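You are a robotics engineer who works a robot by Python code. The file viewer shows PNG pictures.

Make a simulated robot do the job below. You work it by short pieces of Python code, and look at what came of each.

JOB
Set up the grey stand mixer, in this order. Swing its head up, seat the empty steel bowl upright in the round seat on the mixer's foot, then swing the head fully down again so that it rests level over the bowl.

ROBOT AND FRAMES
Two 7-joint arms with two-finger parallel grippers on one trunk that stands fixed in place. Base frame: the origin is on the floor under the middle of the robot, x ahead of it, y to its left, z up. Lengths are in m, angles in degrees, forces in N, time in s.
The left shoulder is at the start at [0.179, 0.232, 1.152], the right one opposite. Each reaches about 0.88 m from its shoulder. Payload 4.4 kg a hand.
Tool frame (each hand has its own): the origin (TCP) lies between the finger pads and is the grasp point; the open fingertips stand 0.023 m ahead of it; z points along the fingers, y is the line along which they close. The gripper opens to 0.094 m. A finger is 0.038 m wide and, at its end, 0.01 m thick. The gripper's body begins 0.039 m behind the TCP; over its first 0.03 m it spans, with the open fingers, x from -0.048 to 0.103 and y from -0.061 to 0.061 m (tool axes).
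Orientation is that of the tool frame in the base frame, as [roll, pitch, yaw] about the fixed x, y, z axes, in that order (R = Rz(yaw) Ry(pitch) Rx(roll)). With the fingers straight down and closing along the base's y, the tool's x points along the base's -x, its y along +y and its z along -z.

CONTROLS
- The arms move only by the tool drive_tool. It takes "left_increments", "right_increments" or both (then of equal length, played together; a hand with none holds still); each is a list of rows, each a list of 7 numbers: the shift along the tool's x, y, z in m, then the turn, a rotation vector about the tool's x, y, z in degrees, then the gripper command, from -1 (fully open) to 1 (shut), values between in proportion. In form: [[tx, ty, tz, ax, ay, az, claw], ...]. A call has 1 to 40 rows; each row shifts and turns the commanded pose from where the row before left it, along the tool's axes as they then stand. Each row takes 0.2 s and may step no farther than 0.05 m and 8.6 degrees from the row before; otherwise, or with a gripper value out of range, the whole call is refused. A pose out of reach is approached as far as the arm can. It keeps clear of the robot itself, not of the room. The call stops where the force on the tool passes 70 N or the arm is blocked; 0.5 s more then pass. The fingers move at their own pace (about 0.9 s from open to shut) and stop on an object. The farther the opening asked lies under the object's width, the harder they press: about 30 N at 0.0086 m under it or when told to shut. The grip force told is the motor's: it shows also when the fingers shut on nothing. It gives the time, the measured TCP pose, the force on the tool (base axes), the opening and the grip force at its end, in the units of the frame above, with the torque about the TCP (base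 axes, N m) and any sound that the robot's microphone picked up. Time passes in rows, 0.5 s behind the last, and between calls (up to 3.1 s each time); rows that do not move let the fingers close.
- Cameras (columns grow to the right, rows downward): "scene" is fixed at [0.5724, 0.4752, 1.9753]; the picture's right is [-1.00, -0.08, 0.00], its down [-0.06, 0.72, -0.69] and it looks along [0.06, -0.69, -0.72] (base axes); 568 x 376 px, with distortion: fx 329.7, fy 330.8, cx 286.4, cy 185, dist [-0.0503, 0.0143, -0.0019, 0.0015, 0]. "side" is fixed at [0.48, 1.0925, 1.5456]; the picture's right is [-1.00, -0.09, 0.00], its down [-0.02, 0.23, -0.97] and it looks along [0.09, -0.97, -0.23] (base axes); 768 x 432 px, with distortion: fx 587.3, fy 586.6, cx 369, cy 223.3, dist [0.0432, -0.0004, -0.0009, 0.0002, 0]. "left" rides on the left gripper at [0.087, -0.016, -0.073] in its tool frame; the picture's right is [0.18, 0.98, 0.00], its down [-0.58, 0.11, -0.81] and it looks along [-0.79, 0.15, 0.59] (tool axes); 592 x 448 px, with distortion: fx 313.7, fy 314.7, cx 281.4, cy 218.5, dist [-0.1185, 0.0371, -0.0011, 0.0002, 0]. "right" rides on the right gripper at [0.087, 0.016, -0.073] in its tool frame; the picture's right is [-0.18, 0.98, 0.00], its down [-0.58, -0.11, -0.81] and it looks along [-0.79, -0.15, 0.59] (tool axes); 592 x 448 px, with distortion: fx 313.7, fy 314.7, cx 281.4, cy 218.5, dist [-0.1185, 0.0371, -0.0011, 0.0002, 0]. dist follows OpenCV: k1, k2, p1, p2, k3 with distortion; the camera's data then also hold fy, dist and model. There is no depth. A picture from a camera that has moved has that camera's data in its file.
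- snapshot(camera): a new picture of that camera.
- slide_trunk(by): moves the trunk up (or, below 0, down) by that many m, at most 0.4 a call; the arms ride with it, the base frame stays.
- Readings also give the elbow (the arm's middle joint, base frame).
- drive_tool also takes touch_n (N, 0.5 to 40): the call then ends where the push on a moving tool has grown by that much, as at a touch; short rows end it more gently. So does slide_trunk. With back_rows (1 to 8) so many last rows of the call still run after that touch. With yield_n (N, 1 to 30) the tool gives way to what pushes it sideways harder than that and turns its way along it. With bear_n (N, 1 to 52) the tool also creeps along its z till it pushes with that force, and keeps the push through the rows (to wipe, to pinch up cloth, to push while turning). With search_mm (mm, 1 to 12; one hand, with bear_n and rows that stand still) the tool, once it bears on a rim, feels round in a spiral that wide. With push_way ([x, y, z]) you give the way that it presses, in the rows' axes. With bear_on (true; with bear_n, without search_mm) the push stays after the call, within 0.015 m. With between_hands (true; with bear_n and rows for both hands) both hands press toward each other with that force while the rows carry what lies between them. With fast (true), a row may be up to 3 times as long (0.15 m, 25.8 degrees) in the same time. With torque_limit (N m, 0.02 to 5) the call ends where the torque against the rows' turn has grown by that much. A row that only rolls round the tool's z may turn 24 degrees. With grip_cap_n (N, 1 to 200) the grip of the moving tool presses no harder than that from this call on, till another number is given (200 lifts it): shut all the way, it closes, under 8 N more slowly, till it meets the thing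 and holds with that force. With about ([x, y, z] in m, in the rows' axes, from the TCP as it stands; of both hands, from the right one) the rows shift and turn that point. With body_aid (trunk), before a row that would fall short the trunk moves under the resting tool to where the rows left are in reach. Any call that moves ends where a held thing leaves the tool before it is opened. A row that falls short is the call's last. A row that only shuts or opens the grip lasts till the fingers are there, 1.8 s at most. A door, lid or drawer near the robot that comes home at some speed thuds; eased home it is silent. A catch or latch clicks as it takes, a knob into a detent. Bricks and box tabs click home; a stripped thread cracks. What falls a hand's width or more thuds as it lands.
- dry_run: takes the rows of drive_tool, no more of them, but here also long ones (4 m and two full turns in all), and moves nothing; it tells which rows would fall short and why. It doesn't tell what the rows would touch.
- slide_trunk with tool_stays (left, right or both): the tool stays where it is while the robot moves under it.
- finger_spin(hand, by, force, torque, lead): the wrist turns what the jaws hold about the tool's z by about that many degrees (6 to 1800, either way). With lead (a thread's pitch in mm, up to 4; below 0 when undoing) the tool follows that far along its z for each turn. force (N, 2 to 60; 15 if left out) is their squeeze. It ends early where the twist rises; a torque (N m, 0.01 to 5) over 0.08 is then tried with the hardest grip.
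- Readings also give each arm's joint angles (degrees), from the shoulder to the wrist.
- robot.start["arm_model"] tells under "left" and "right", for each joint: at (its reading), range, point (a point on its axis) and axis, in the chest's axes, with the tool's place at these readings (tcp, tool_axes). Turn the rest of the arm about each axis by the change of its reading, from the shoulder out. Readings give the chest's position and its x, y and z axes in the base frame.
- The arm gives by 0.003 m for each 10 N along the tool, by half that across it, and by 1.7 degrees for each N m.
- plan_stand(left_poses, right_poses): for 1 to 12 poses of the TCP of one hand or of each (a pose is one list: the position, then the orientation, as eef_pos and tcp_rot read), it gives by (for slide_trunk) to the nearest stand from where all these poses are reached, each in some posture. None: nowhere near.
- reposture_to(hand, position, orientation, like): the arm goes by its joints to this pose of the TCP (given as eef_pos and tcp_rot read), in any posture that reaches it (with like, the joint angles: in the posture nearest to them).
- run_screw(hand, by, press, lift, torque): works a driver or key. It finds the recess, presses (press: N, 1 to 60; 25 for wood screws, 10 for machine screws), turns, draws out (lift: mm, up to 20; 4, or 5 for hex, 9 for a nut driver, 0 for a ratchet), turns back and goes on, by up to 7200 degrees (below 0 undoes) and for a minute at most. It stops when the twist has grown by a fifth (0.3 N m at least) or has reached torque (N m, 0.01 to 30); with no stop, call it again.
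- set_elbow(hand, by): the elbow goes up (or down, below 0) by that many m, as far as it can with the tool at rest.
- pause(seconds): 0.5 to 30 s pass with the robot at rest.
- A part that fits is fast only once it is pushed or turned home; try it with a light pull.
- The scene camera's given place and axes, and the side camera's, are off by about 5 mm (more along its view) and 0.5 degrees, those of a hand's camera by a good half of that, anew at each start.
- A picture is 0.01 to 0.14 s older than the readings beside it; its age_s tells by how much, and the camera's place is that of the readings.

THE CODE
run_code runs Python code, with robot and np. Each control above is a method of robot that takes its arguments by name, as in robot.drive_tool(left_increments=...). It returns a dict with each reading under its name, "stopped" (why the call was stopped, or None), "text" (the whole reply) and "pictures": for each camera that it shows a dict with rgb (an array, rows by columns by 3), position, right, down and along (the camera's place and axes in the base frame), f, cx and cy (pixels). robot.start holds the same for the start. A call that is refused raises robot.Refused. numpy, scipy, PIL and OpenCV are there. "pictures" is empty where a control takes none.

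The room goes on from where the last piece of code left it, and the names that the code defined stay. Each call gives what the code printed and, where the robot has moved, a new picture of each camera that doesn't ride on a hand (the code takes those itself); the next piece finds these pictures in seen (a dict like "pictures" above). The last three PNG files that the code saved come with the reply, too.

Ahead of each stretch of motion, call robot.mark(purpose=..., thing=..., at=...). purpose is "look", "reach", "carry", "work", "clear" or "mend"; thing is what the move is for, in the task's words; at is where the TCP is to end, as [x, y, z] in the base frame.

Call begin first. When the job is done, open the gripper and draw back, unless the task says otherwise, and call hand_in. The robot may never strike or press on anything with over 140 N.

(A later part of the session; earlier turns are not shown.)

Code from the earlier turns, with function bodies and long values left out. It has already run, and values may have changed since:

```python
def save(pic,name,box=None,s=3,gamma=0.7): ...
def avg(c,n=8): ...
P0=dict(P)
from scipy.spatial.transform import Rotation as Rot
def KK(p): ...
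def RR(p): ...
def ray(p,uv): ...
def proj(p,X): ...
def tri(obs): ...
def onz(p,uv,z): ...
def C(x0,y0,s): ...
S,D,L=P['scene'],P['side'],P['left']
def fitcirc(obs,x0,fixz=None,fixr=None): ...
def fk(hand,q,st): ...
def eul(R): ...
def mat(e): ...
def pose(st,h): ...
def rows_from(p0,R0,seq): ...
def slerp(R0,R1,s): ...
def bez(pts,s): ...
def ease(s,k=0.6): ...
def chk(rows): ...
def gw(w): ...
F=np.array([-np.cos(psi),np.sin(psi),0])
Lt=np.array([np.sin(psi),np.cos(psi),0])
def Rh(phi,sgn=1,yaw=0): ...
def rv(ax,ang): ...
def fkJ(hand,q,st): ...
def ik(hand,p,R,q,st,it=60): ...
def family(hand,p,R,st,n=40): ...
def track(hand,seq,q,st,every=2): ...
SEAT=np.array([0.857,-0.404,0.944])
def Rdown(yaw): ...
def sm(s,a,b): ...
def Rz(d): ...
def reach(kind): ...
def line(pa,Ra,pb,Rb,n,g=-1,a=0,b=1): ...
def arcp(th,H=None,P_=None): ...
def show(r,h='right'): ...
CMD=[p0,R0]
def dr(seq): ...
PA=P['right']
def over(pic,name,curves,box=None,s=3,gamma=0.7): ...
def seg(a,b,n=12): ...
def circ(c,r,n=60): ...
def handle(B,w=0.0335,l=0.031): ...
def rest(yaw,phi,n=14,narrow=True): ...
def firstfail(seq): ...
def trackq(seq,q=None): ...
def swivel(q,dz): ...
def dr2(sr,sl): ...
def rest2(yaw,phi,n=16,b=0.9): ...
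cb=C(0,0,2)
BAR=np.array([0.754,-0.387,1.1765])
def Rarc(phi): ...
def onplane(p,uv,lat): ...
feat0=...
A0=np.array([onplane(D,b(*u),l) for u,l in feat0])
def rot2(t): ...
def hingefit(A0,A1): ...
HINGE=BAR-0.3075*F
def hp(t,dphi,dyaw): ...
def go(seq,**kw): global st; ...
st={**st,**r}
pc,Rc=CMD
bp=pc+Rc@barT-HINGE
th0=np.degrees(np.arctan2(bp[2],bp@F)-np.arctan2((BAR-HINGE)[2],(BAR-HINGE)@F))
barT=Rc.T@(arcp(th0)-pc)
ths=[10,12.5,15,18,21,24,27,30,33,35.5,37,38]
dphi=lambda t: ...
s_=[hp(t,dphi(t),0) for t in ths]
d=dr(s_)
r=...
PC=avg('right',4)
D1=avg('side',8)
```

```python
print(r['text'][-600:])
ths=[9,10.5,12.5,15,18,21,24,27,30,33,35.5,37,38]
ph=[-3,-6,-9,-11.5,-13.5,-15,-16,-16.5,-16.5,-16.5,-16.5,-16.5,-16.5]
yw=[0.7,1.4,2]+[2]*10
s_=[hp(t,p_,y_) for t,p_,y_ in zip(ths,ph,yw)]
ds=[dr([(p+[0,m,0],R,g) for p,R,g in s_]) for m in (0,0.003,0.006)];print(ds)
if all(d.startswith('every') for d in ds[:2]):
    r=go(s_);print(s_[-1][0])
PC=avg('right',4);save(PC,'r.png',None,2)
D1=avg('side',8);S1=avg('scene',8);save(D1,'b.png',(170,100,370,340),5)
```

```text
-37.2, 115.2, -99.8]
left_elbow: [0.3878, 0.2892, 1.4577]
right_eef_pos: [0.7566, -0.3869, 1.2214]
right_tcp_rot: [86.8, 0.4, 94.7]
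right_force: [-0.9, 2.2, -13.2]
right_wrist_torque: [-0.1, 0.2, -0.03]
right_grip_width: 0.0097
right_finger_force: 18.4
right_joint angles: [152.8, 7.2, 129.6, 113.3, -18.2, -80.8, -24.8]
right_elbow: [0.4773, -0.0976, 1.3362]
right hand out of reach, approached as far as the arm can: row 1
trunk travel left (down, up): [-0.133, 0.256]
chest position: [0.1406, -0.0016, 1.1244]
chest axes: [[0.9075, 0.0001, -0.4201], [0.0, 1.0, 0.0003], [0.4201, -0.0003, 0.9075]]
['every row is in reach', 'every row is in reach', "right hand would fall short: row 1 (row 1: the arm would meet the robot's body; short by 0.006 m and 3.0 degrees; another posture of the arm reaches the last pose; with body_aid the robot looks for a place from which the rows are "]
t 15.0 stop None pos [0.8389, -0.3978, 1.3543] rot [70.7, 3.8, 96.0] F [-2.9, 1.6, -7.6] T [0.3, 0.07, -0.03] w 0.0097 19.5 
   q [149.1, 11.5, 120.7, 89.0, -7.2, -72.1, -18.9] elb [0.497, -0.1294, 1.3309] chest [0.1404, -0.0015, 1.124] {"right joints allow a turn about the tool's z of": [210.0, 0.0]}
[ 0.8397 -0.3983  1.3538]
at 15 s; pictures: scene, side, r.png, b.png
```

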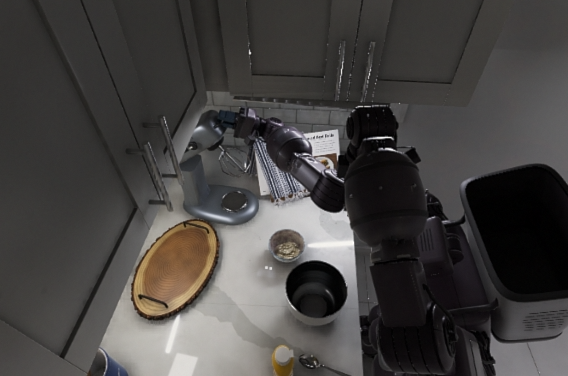

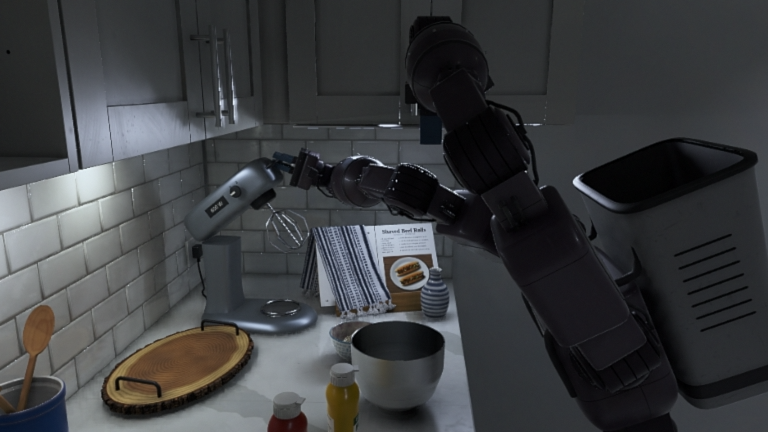

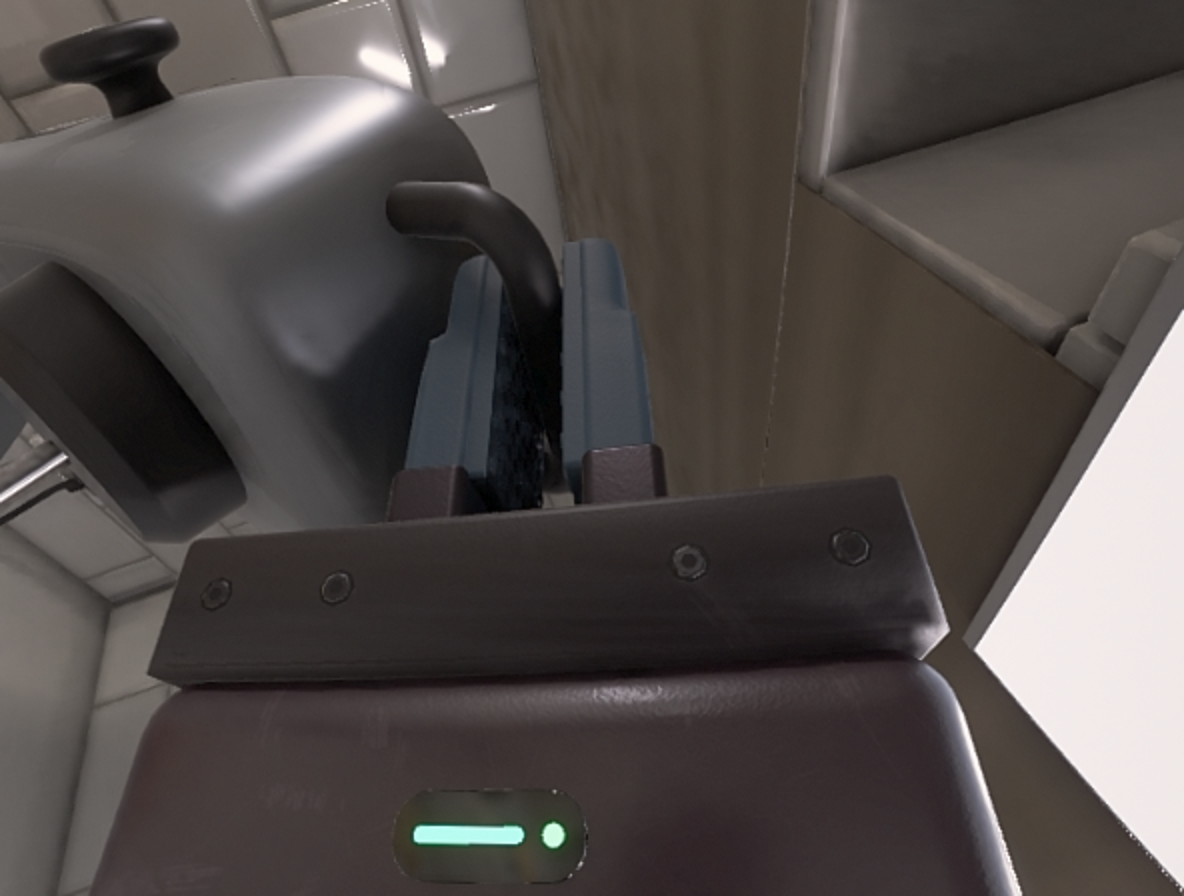

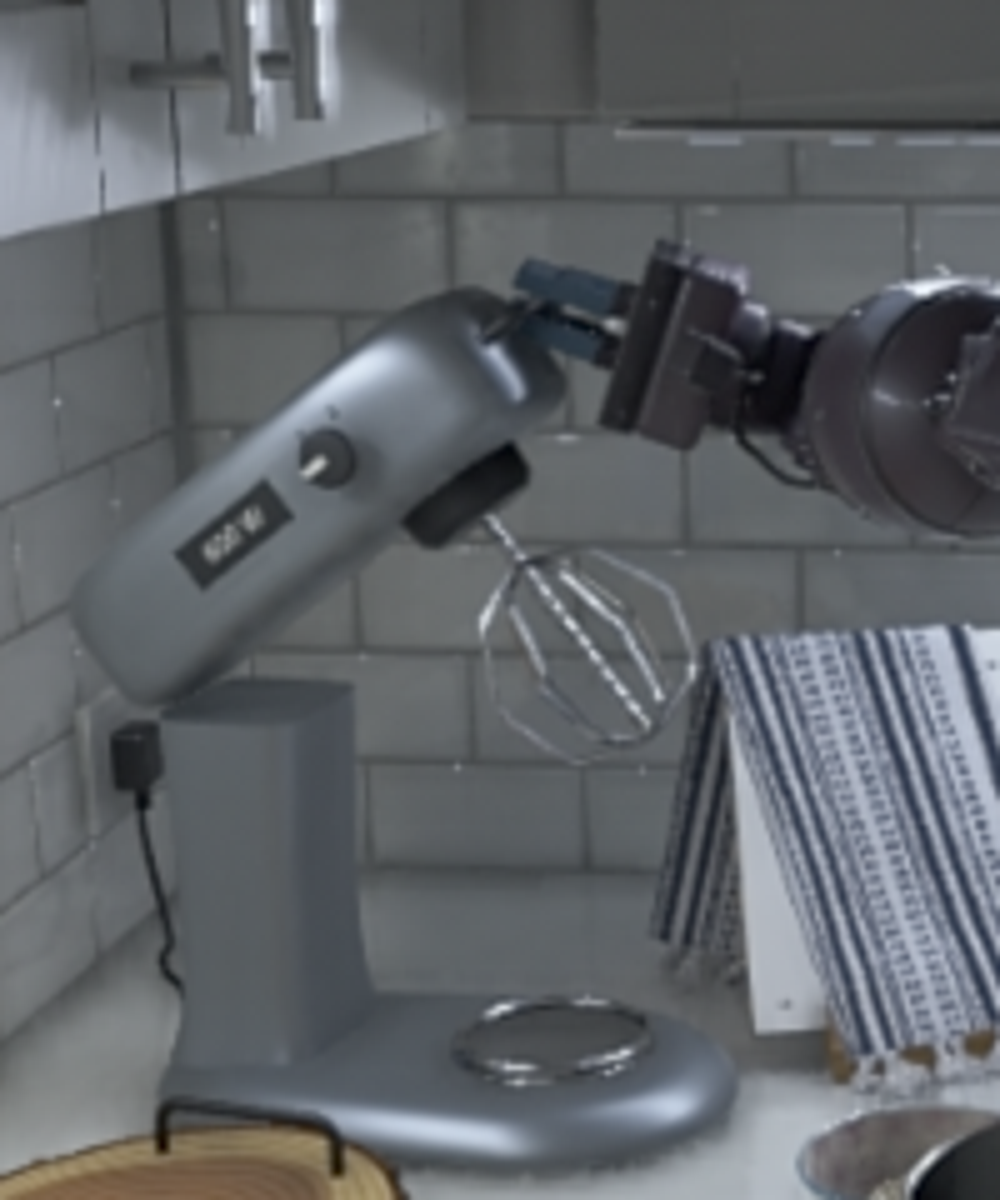

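```python
b5=C(170,100,5);a6=C(190,70,5)
print('corner',tri([(PC,cb(815,192)),(D,b5(468,119)),(S,a6(82,104))]))
print('door corner',tri([(PC,cb(1055,357)),(D,b5(597,119))]))
print('light',tri([(S,a6(220,142)),(D,b5(617,136))]))
for u in [(975,650),(1080,470),(1180,312),(1180,885)]: print([onz(PC,cb(*u),z) for z in (1.435,1.44)])
f1=[(174,553),(265,478),(294,517),(204,592),(313,467),(487,340),None,None,(527,563)]
idx=[i for i,u in enumerate(f1) if u]
A1=np.array([onplane(D,b5(*f1[i]),feat0[i][1]) for i in idx]);print(hingefit(A0[idx],A1))
pm,Rm=pose(st,'right')
over(D1,'b.png',[np.array([pm+Rm@[x,y,z] for x in [-.03,0,.03] for y in [-.048,.048] for z in [-.039,-.069]]),np.array([pm+Rm@[x,y,z] for x in [-.019,.019] for y in [-.015,.015] for z in [.023]])],(250,115,350,200),12)
print([ (Rm.T@(ray(PC,cb(*u))[0]-pm), Rm.T@ray(PC,cb(*u))[1]) for u in [(897,478),(190,541)]])
for u in [(897,478),(190,541)]:
    o,d=ray(PC,cb(*u));o=Rm.T@(o-pm);d=Rm.T@d;print(o+d*(-0.039-o[2])/d[2])
```

```text
corner (array([ 0.8904, -0.4078,  1.447 ]), [array([6.9, 5.1]), array([-1.9, -0. ]), array([0.5, 0.9])])
door corner (array([ 0.8176, -0.408 ,  1.4478]), [array([-1.9, -1.3]), array([ 0.3, -0.1])])
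light (array([ 0.8028, -0.3864,  1.4405]), [array([-0.3,  0. ]), array([0.3, 0. ])])
[array([ 0.792 , -0.4795,  1.435 ]), array([ 0.7938, -0.4878,  1.44  ])]
[array([ 0.7962, -0.4134,  1.435 ]), array([ 0.7982, -0.4183,  1.44  ])]
[array([ 0.797, -0.38 ,  1.435]), array([ 0.7991, -0.3831,  1.44  ])]
[array([ 0.7389, -0.4773,  1.435 ]), array([ 0.7379, -0.4855,  1.44  ])]
(array([-0.2057,  1.1329]), np.float64(37.72617698189797), np.float64(0.0029777893039090956))
[(array([ 0.0859,  0.0161, -0.0713]), array([-0.8175,  0.3355,  0.4681])), (array([ 0.0859,  0.0161, -0.0713]), array([-0.6528, -0.6552,  0.3803]))]
[ 0.0295  0.0393 -0.039 ]
[ 0.0305 -0.0395 -0.039 ]
at 15 s; pictures: b.png
```

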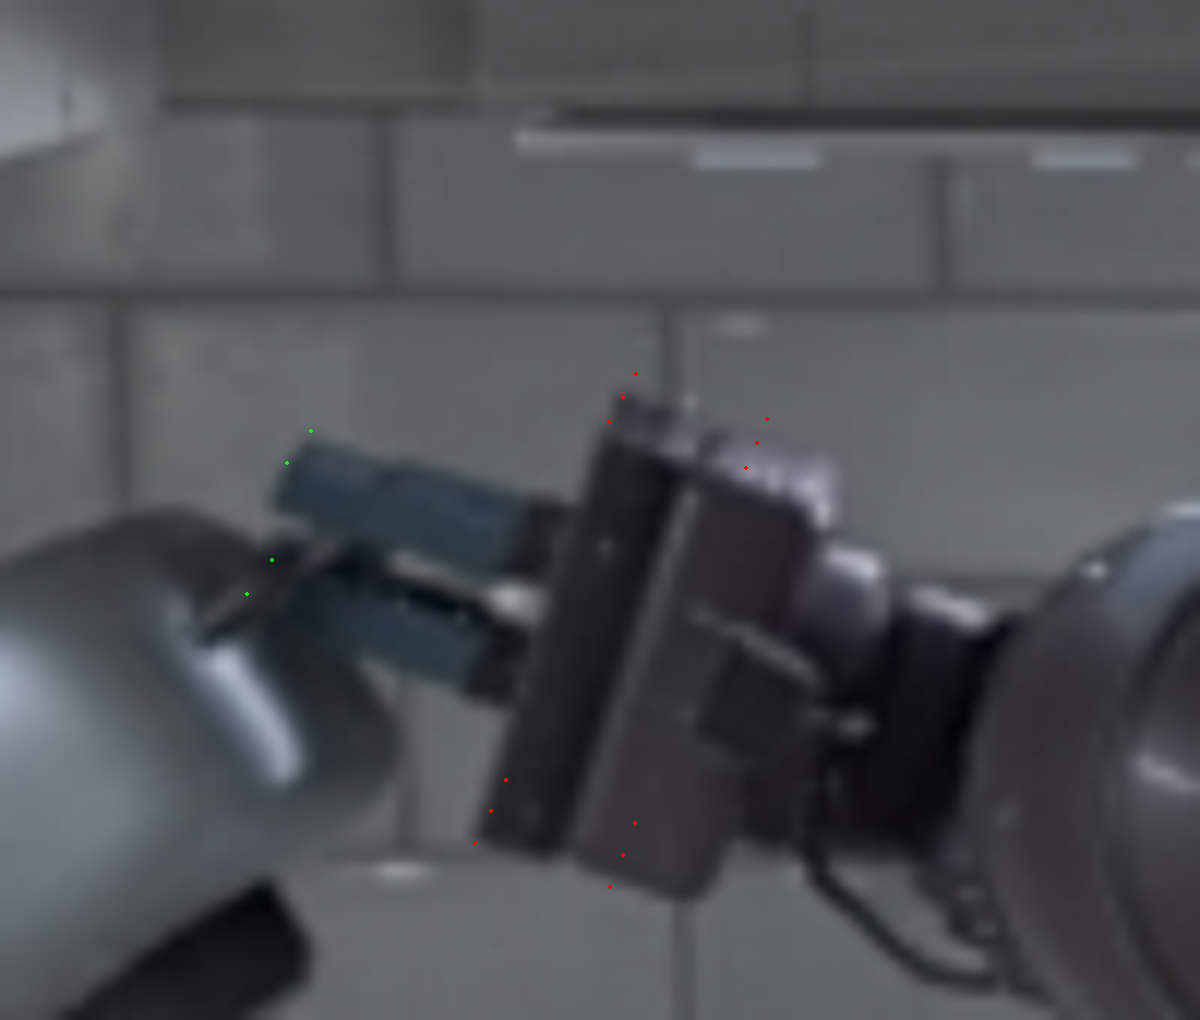

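```python
s_=[hp(t,-16.5-4*(t-38)/18,2) for t in np.arange(39,56.1,1)]
d=dr(s_);print(d,(s_[-1][0]+s_[-1][1]@[-0.03,0.044,-0.039]))
if d.startswith('every'):
    r=go(s_,touch_n=9);print(s_[-1][0])
def headang():
    pm,Rm=pose(st,'right');bp=pm+Rm@barT-HINGE;return np.degrees(np.arctan2(bp[2],bp@F)-np.arctan2((BAR-HINGE)[2],(BAR-HINGE)@F)),np.hypot(bp[2],bp@F)
print(headang())
PC=avg('right',4);save(PC,'r.png',None,2)
D1=avg('side',8);S1=avg('scene',8);save(D1,'b.png',(170,100,370,340),5)
```

```text
every row is in reach [ 0.8693 -0.4415  1.4361]
t 18.0 stop stopped in row 12 (right hand): the force on the tool changed by as much as was asked; the commanded pose now lies on the row's line, as far along as the tool got pos [0.8817, -0.4059, 1.3784] rot [69.2, 3.8, 95.7] F [-2.3, 1.3, -11.8] T [0.03, 0.13, 0.03] w 0.0097 19.5 
   q [146.8, 15.3, 119.9, 76.7, -6.3, -64.8, -17.9] elb [0.5084, -0.1568, 1.3249] chest [0.1406, -0.0003, 1.1244] {"right joints allow a turn about the tool's z of": [210.0, 0.0], 'stopped in row 12 (right hand)': "the force on the tool changed by as much as was asked; the commanded pose now lies on the row's line, as far along as the tool got"}
[ 0.9195 -0.4089  1.4082]
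(np.float64(47.09478452614423), np.float64(0.30359331445987875))
at 18 s; pictures: scene, side, r.png, b.png
```

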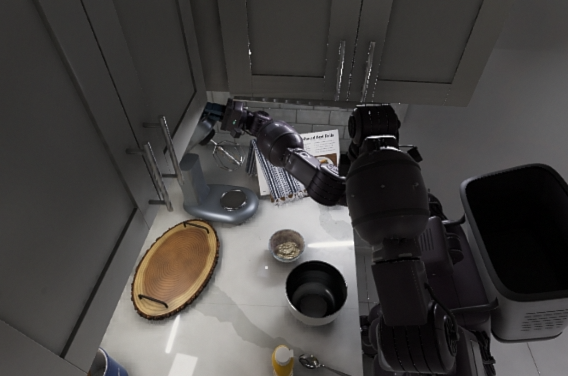

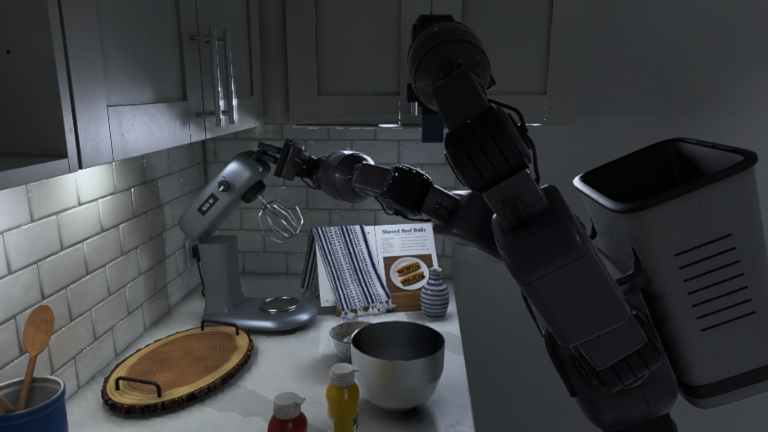

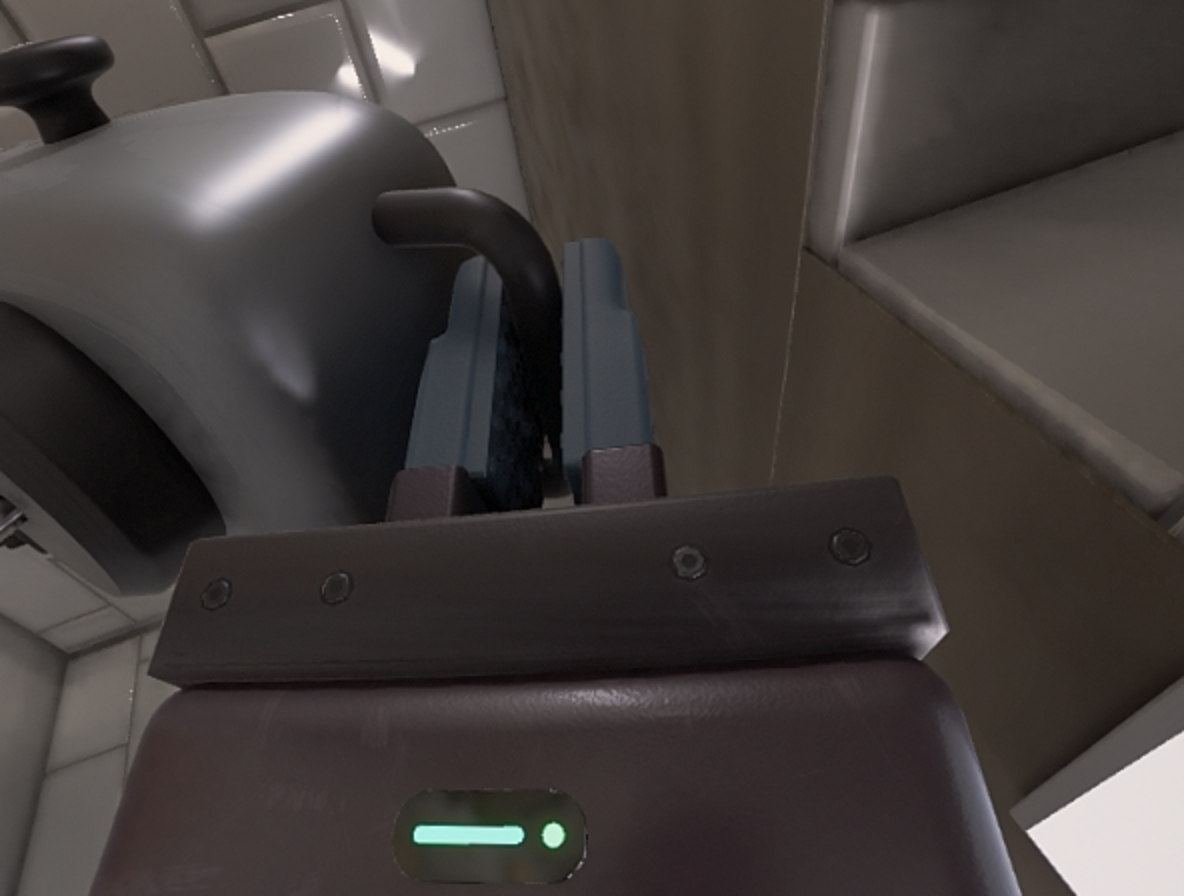

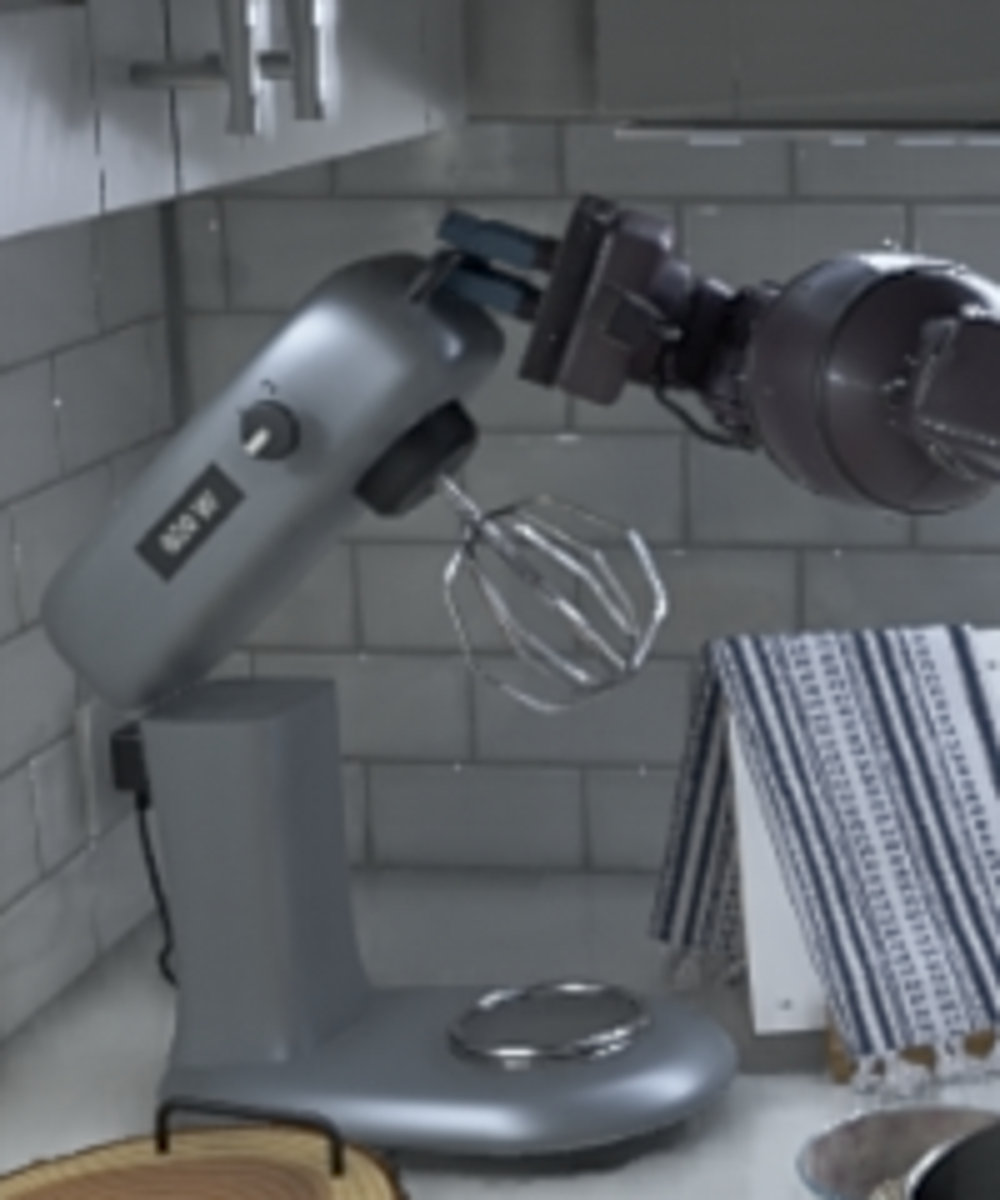

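```python
f2=[(133,548),(213,462),(247,497),(168,583),(256,441),(413,297),None,None,(480,520)]
A2=np.array([onplane(D,b5(*f2[i]),feat0[i][1]) for i in idx]);print(hingefit(A0[idx],A2))
B0=np.array([onplane(D,b5(*u),l) for u,l in [((160,716),.04),((352,684),-.04),((551,1040),0),((160,1098),.06),((738,1085),0)]])
B1=np.array([onplane(D,b5(*u),l) for u,l in [((140,718),.04),((333,681),-.04),((549,1022),0),((160,1098),.06),((738,1055),0)]])
print(B0,B1,hingefit(B0,B1))
h,ang,_=hingefit(B0,B1);PIV=SEAT+h[0]*F;PIV[2]=h[1]
pm,Rm=pose(st,'right')
for t in [2.4,2.8,3.2]:
    x=arcp(-t,PIV,pm+Rm@barT)-HINGE;print(t,arcp(-t,PIV,pm),np.hypot(x[2],x@F),np.degrees(np.arctan2(x[2],x@F))-8.6)
print(hp(45,-18,2)[0],hp(44,-18,2)[0])
```

```text
(array([-0.2101,  1.1175]), np.float64(44.72841955995793), np.float64(0.0013458185711830092))
[[-0.2027  1.1294]
 [-0.1288  1.1311]
 [-0.0025  0.9454]
 [-0.2067  0.9176]
 [ 0.1048  0.9284]] [[-0.2145  1.1276]
 [-0.1401  1.1322]
 [-0.0033  0.9559]
 [-0.2067  0.9176]
 [ 0.1051  0.9459]] (array([-0.1819,  0.933 ]), np.float64(3.374992193161935), np.float64(0.0016925306634021364))
2.4 [ 0.8634 -0.4035  1.3714] 0.3091725327502017 43.54525877064208
2.8 [ 0.8603 -0.403   1.3702] 0.3101387225648787 42.96216140335118
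3.2 [ 0.8573 -0.4026  1.3689] 0.3111149123353348 42.381455858057485
[ 0.8686 -0.4021  1.3779] [ 0.8643 -0.4015  1.3747]
at 18 s; pictures: none, as the robot has not moved
```

```python
tgt=np.array([0.8572,-0.4015,1.3688])
robot.mark(purpose='mend',thing="the stand mixer, eased flat onto the counter",at=list(map(float,tgt)))
pm,Rm=CMD
s_=[(pm+(tgt-pm)*np.sin(np.pi/2*i/8),Rm,1) for i in range(1,9)]
d=dr(s_);print(d)
if d.startswith('every'): r=go(s_)
print(headang())
PC=avg('right',4)
D2=avg('side',8);S2=avg('scene',8);save(D2,'b.png',(170,100,370,340),5)
```

```text
every row is in reach
t 19.9 stop None pos [0.8585, -0.4015, 1.3704] rot [69.0, 4.1, 95.7] F [1.5, -3.7, -6.1] T [-0.02, 0.06, 0.09] w 0.0097 19.4 
   q [147.9, 12.8, 119.5, 83.6, -5.6, -69.1, -18.1] elb [0.5001, -0.1385, 1.3242] chest [0.1405, -0.0005, 1.1242] {"right joints allow a turn about the tool's z of": [210.0, 0.0]}
(np.float64(42.676804623509845), np.float64(0.3112335027502256))
at 20 s; pictures: scene, side, b.png
```

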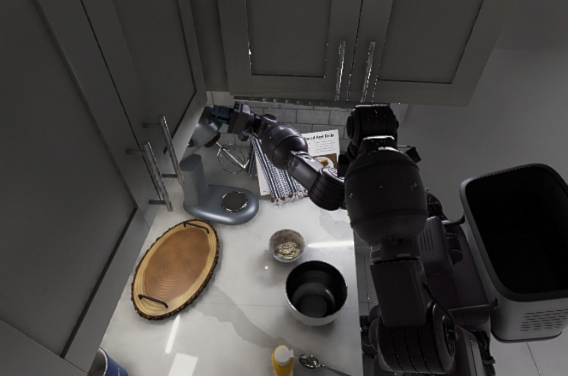

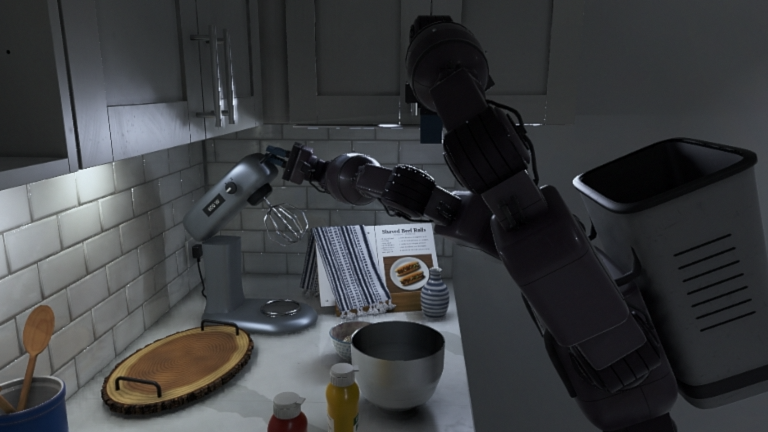

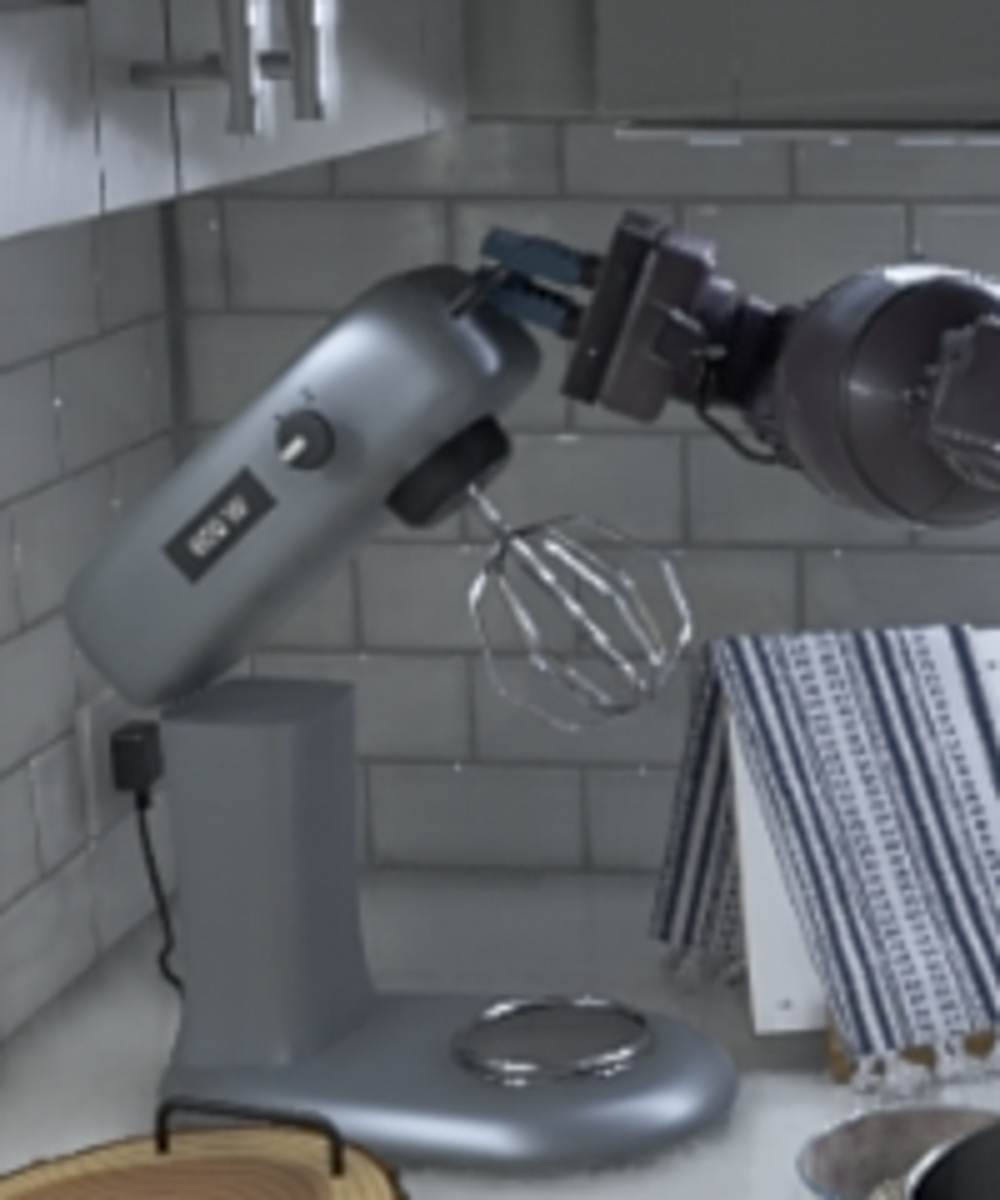

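```python
PUP,RUP=pose(st,'right')
robot.mark(purpose='clear',thing="the stand mixer's head handle",at=list(map(float,CMD[0]-0.05*CMD[1][:,2])))
r=go([(CMD[0],CMD[1],gw(0.018))]*2)
PC=avg('right',4);save(PC,'r.png',None,2)
D2=avg('side',8);S2=avg('scene',8);save(D2,'b.png',(235,135,335,255),10);save(S2,'a.png',(185,95,285,230),9)
```

```text
t 22.0 stop None pos [0.8559, -0.4011, 1.372] rot [69.0, 4.1, 95.7] F [0.7, 0.3, -0.3] T [-0.01, -0.02, -0.01] w 0.0178 0.1 
   q [148.0, 12.6, 119.4, 83.8, -5.7, -69.1, -17.9] elb [0.5018, -0.1392, 1.3246] chest [0.1383, 0.0005, 1.1247] {'right_mean force': [0.33, -0.63, -1.19], "right joints allow a turn about the tool's z of": [210.0, 0.0]}
at 22 s; pictures: scene, side, r.png, b.png, a.png
```

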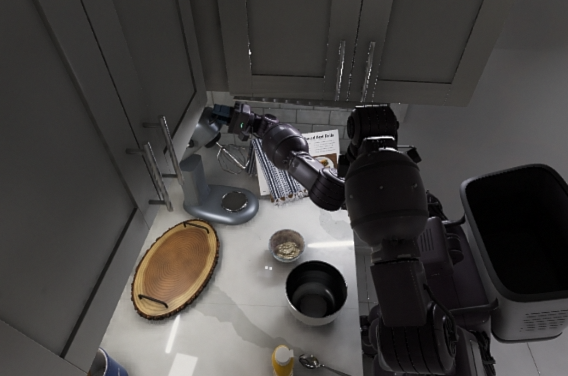

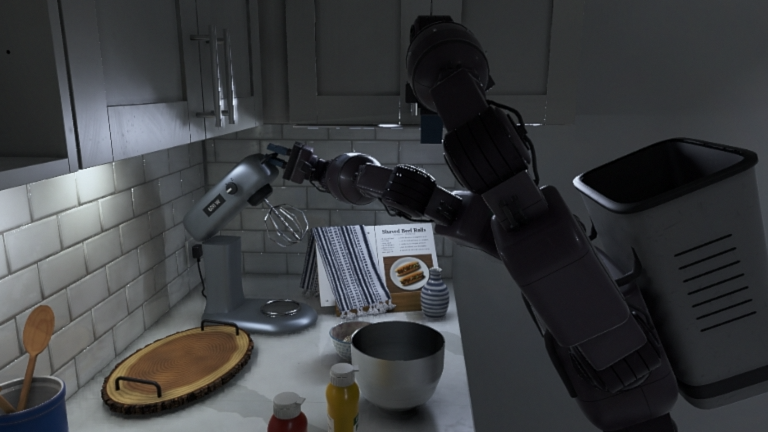

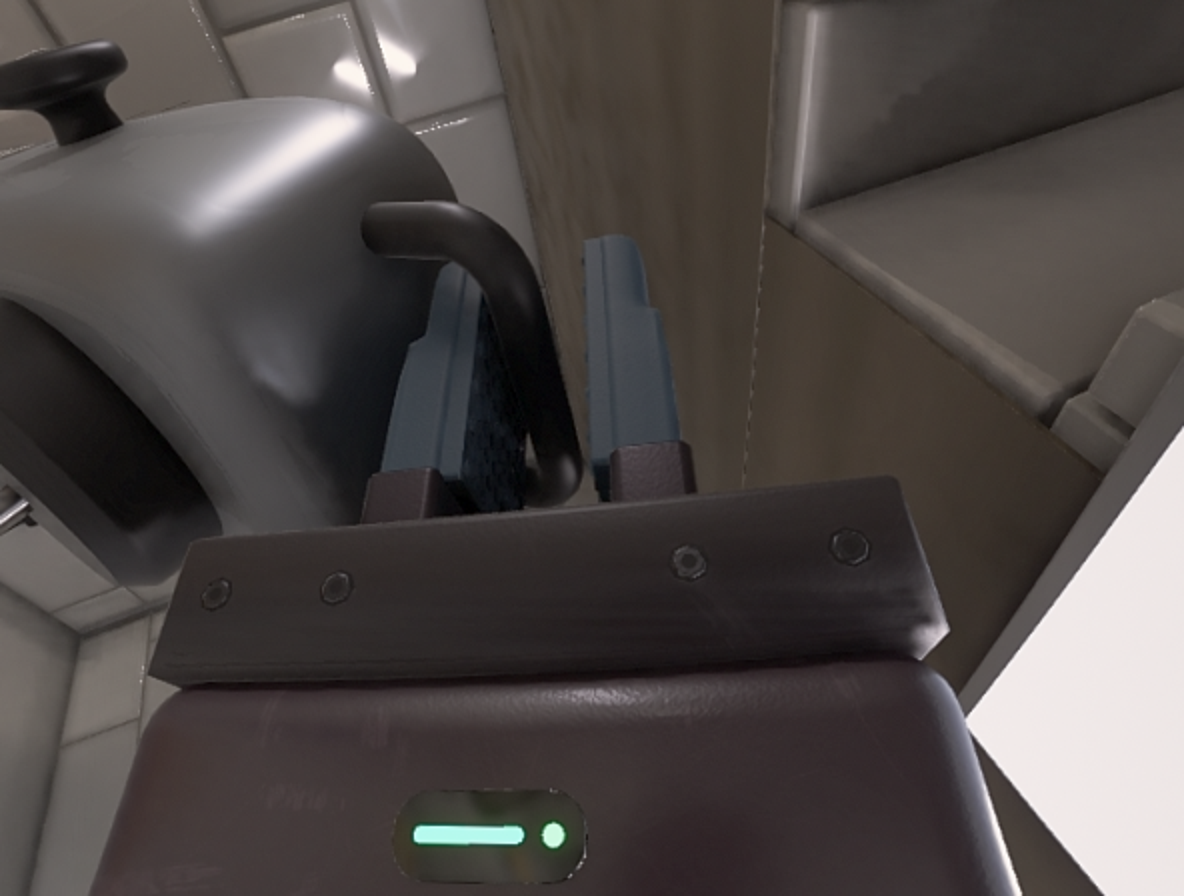

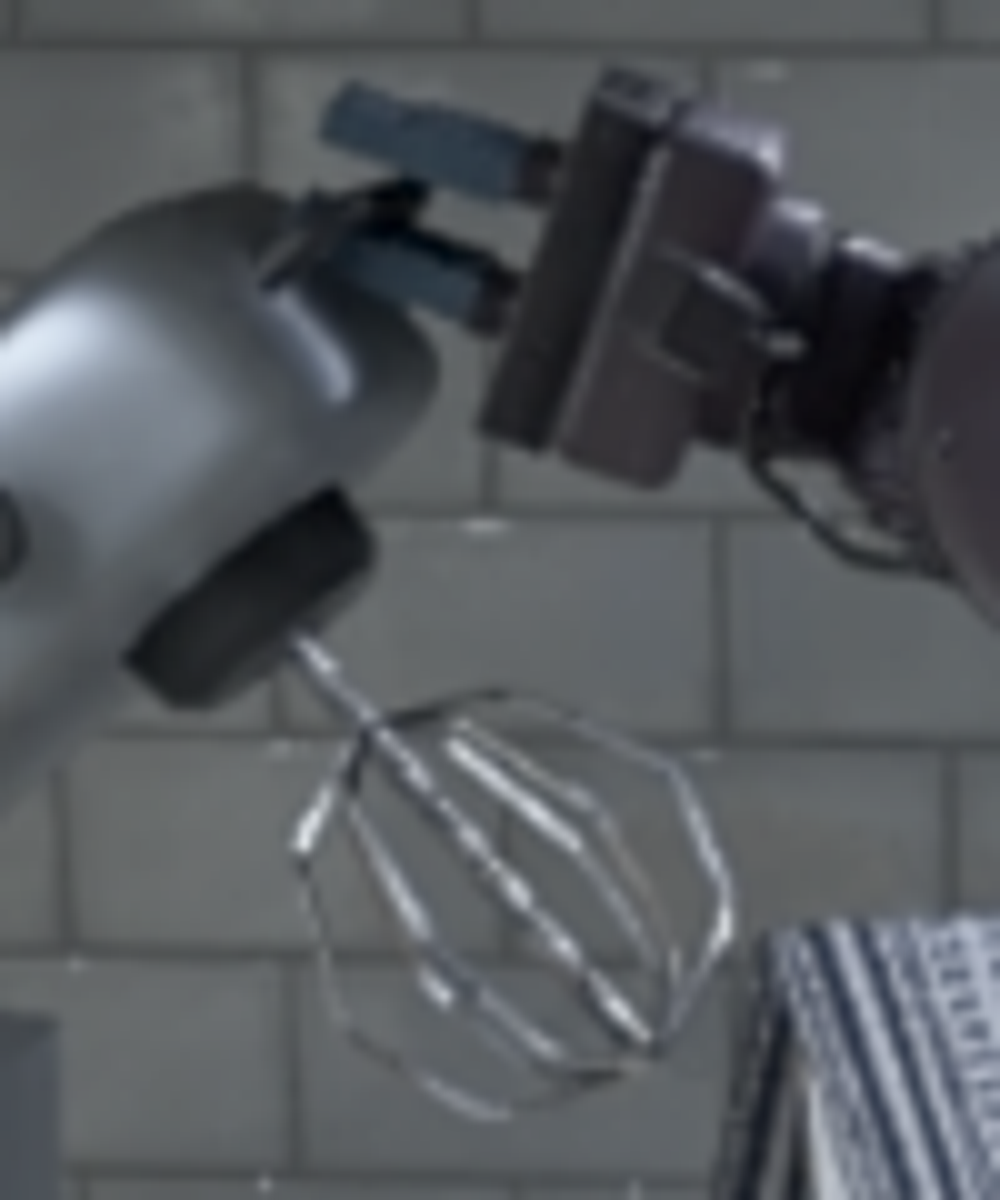

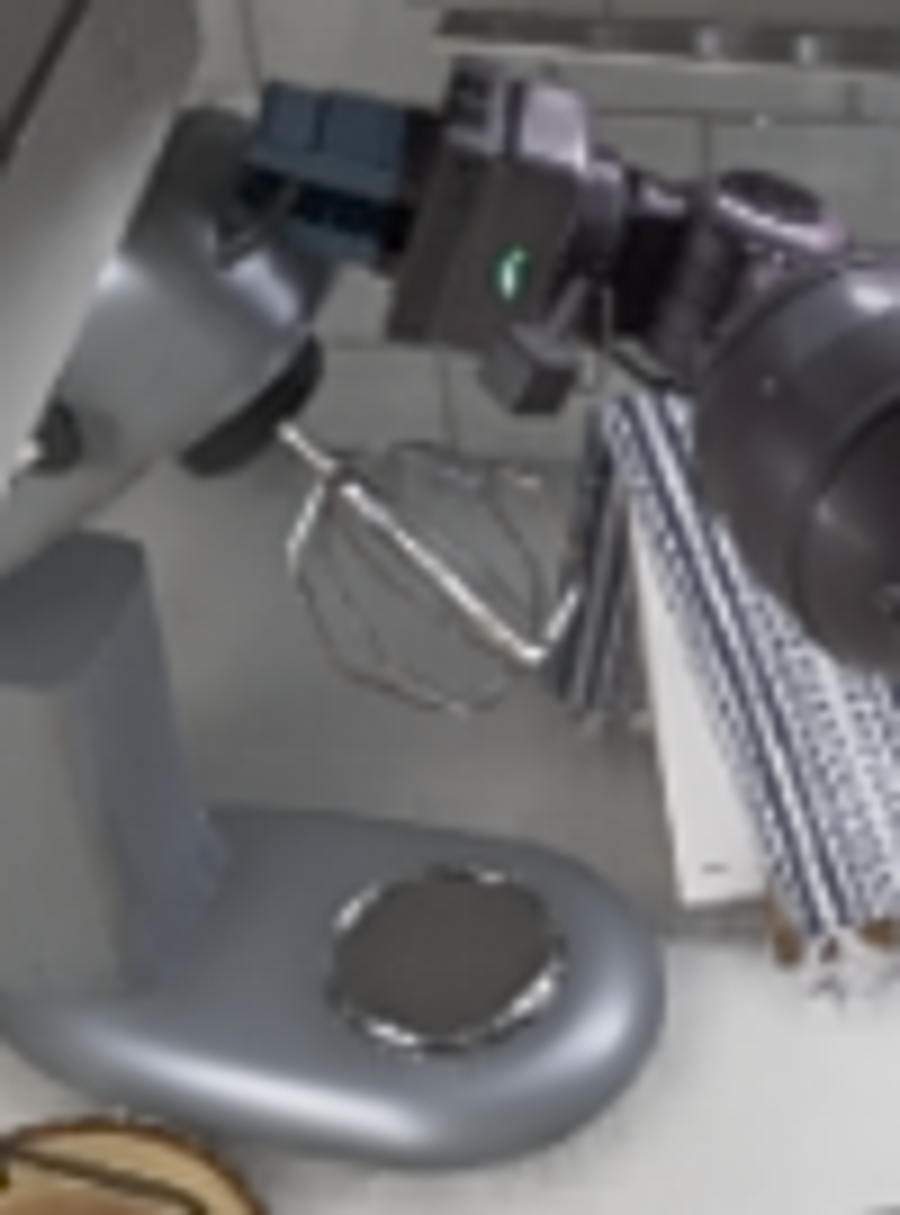

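```python
b7=C(235,135,10);a7=C(185,95,9)
for nme,u in [('top',(372,728)),('tip',(655,1050)),('lowest',(505,1115)),('rear',(343,1028)),('rear up',(298,855)),('front',(730,920)),('front up',(675,775)),('up',(503,690))]: print(nme,onplane(D,b7(*u),0))
print(tri([(D,b7(655,1050)),(S,a7(538,660))]),tri([(D,b7(372,728)),(S,a7(337,475))]))
ringS=[a7(*x) for x in [(330,965),(350,905),(400,872),(465,866),(535,897),(565,955),(545,1010),(480,1045),(420,1050),(355,1020)]]
save(D2,'b.png',(250,290,325,340),16)
save(P0['side'],'c.png',(360,380,440,420),14,0.45)
save(PA,'a.png',(120,0,300,100),6)
```

```text
top [-0.0146  1.2273]
tip [0.0618 1.1433]
lowest [0.0189 1.1228]
rear [-0.0263  1.1443]
rear up [-0.0371  1.1916]
front [0.0836 1.1801]
front up [0.0695 1.2186]
up [0.0225 1.2393]
(array([ 0.7968, -0.3956,  1.1434]), [array([-0.4, -0. ]), array([ 0.3, -0. ])]) (array([ 0.8718, -0.4062,  1.2273]), [array([-0.1, -0. ]), array([0.1, 0. ])])
at 22 s; pictures: b.png, c.png, a.png
```

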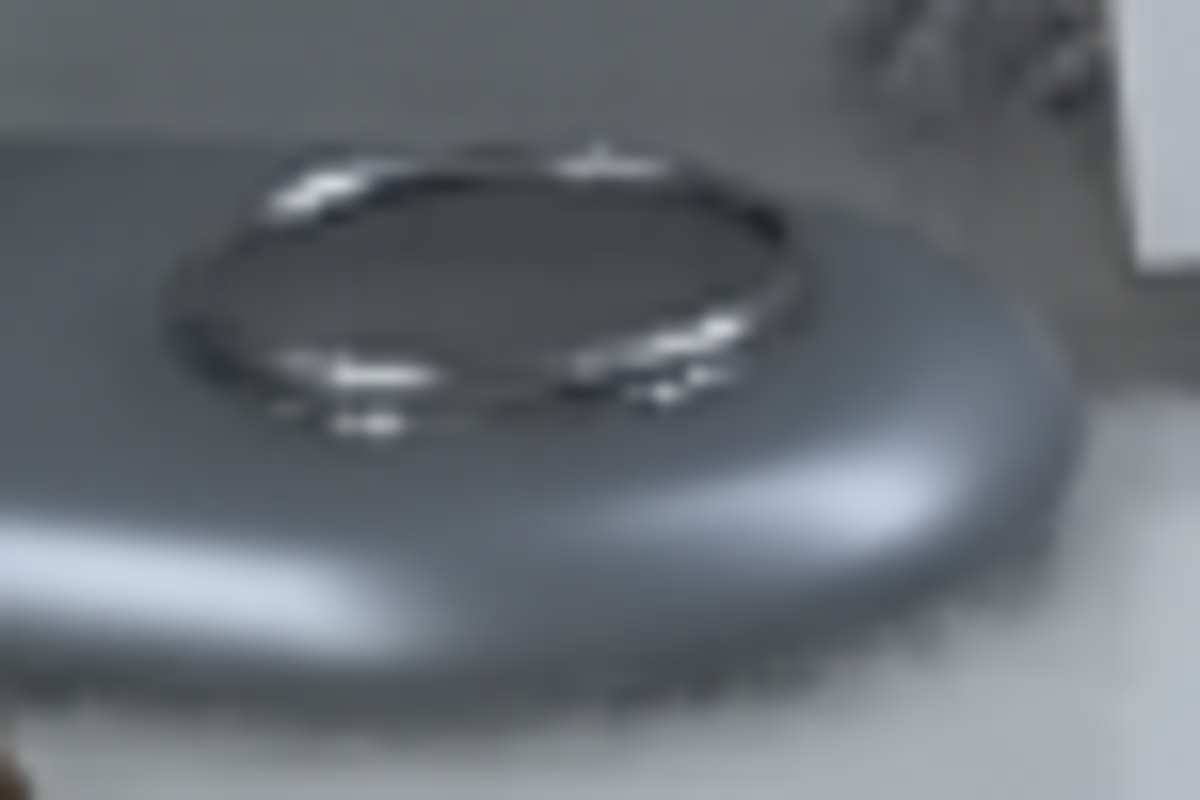

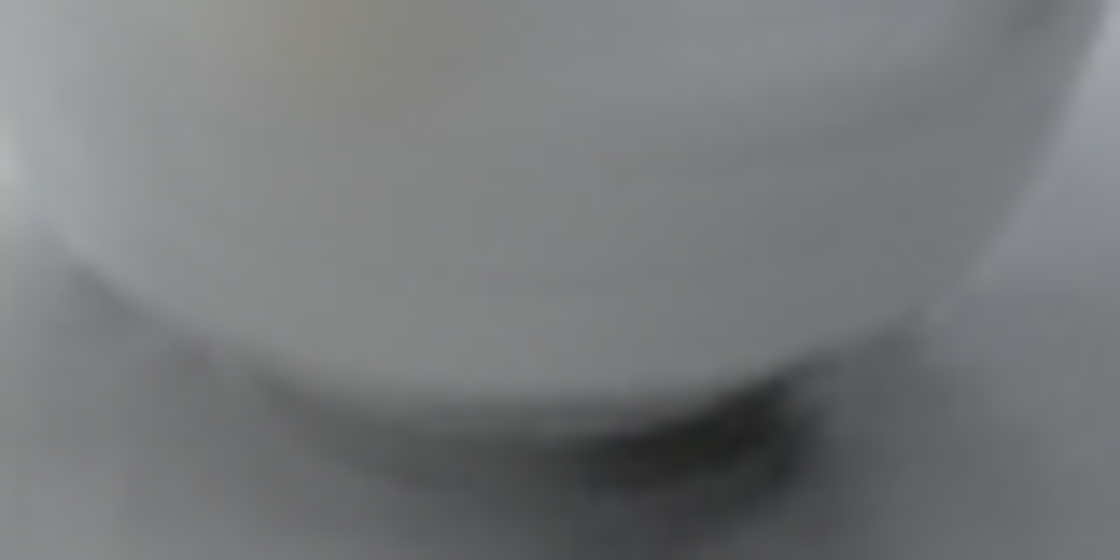

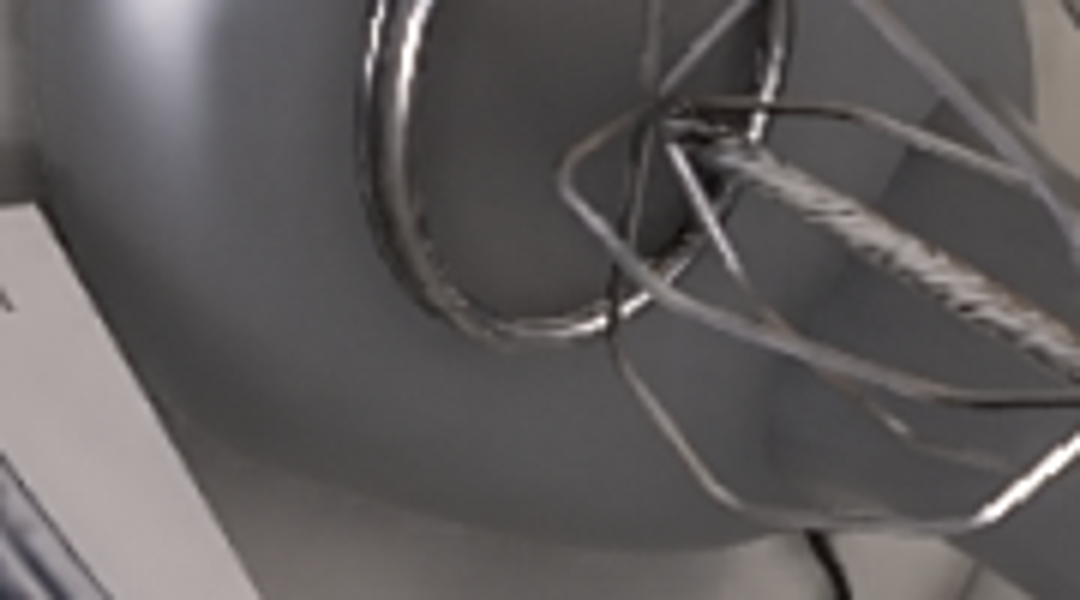

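```python
L2=avg('left',4)
p_,R_,J_,pts=fkJ('right',st['right_joint angles'],st);axs=J_[3:].T
print(pts,axs)
W=pts[5];fd=pts[4]-W;fd/=np.linalg.norm(fd)
cur=[np.array([W+fd*d for d in np.arange(0,0.35,0.02)]),np.array([W+axs[5]*d for d in np.arange(-0.06,0.061,0.01)]),np.array([p_-R_[:,2]*d for d in np.arange(0,0.21,0.02)])]
over(D2,'b.png',cur,(255,125,455,235),6,0.5);over(S2,'a.png',cur,(205,90,365,220),7,0.5);over(L2,'c.png',cur,(0,0,300,300),3,0.5)
```

```text
[[ 0.1564 -0.1703  1.1163]
 [ 0.1832 -0.2323  1.1464]
 [ 0.2741 -0.1957  1.2012]
 [ 0.5001 -0.1384  1.3252]
 [ 0.5819 -0.2189  1.3323]
 [ 0.7048 -0.4183  1.3138]
 [ 0.7559 -0.4118  1.3333]] [[ 0.1244 -0.9553  0.2681]
 [ 0.5561 -0.1567 -0.8163]
 [ 0.8092  0.3263  0.4886]
 [ 0.3913  0.3212 -0.8625]
 [ 0.5232 -0.8486 -0.0787]
 [ 0.3141  0.2779 -0.9079]
 [ 0.9268  0.1178  0.3567]]
at 22 s; pictures: b.png, a.png, c.png
```

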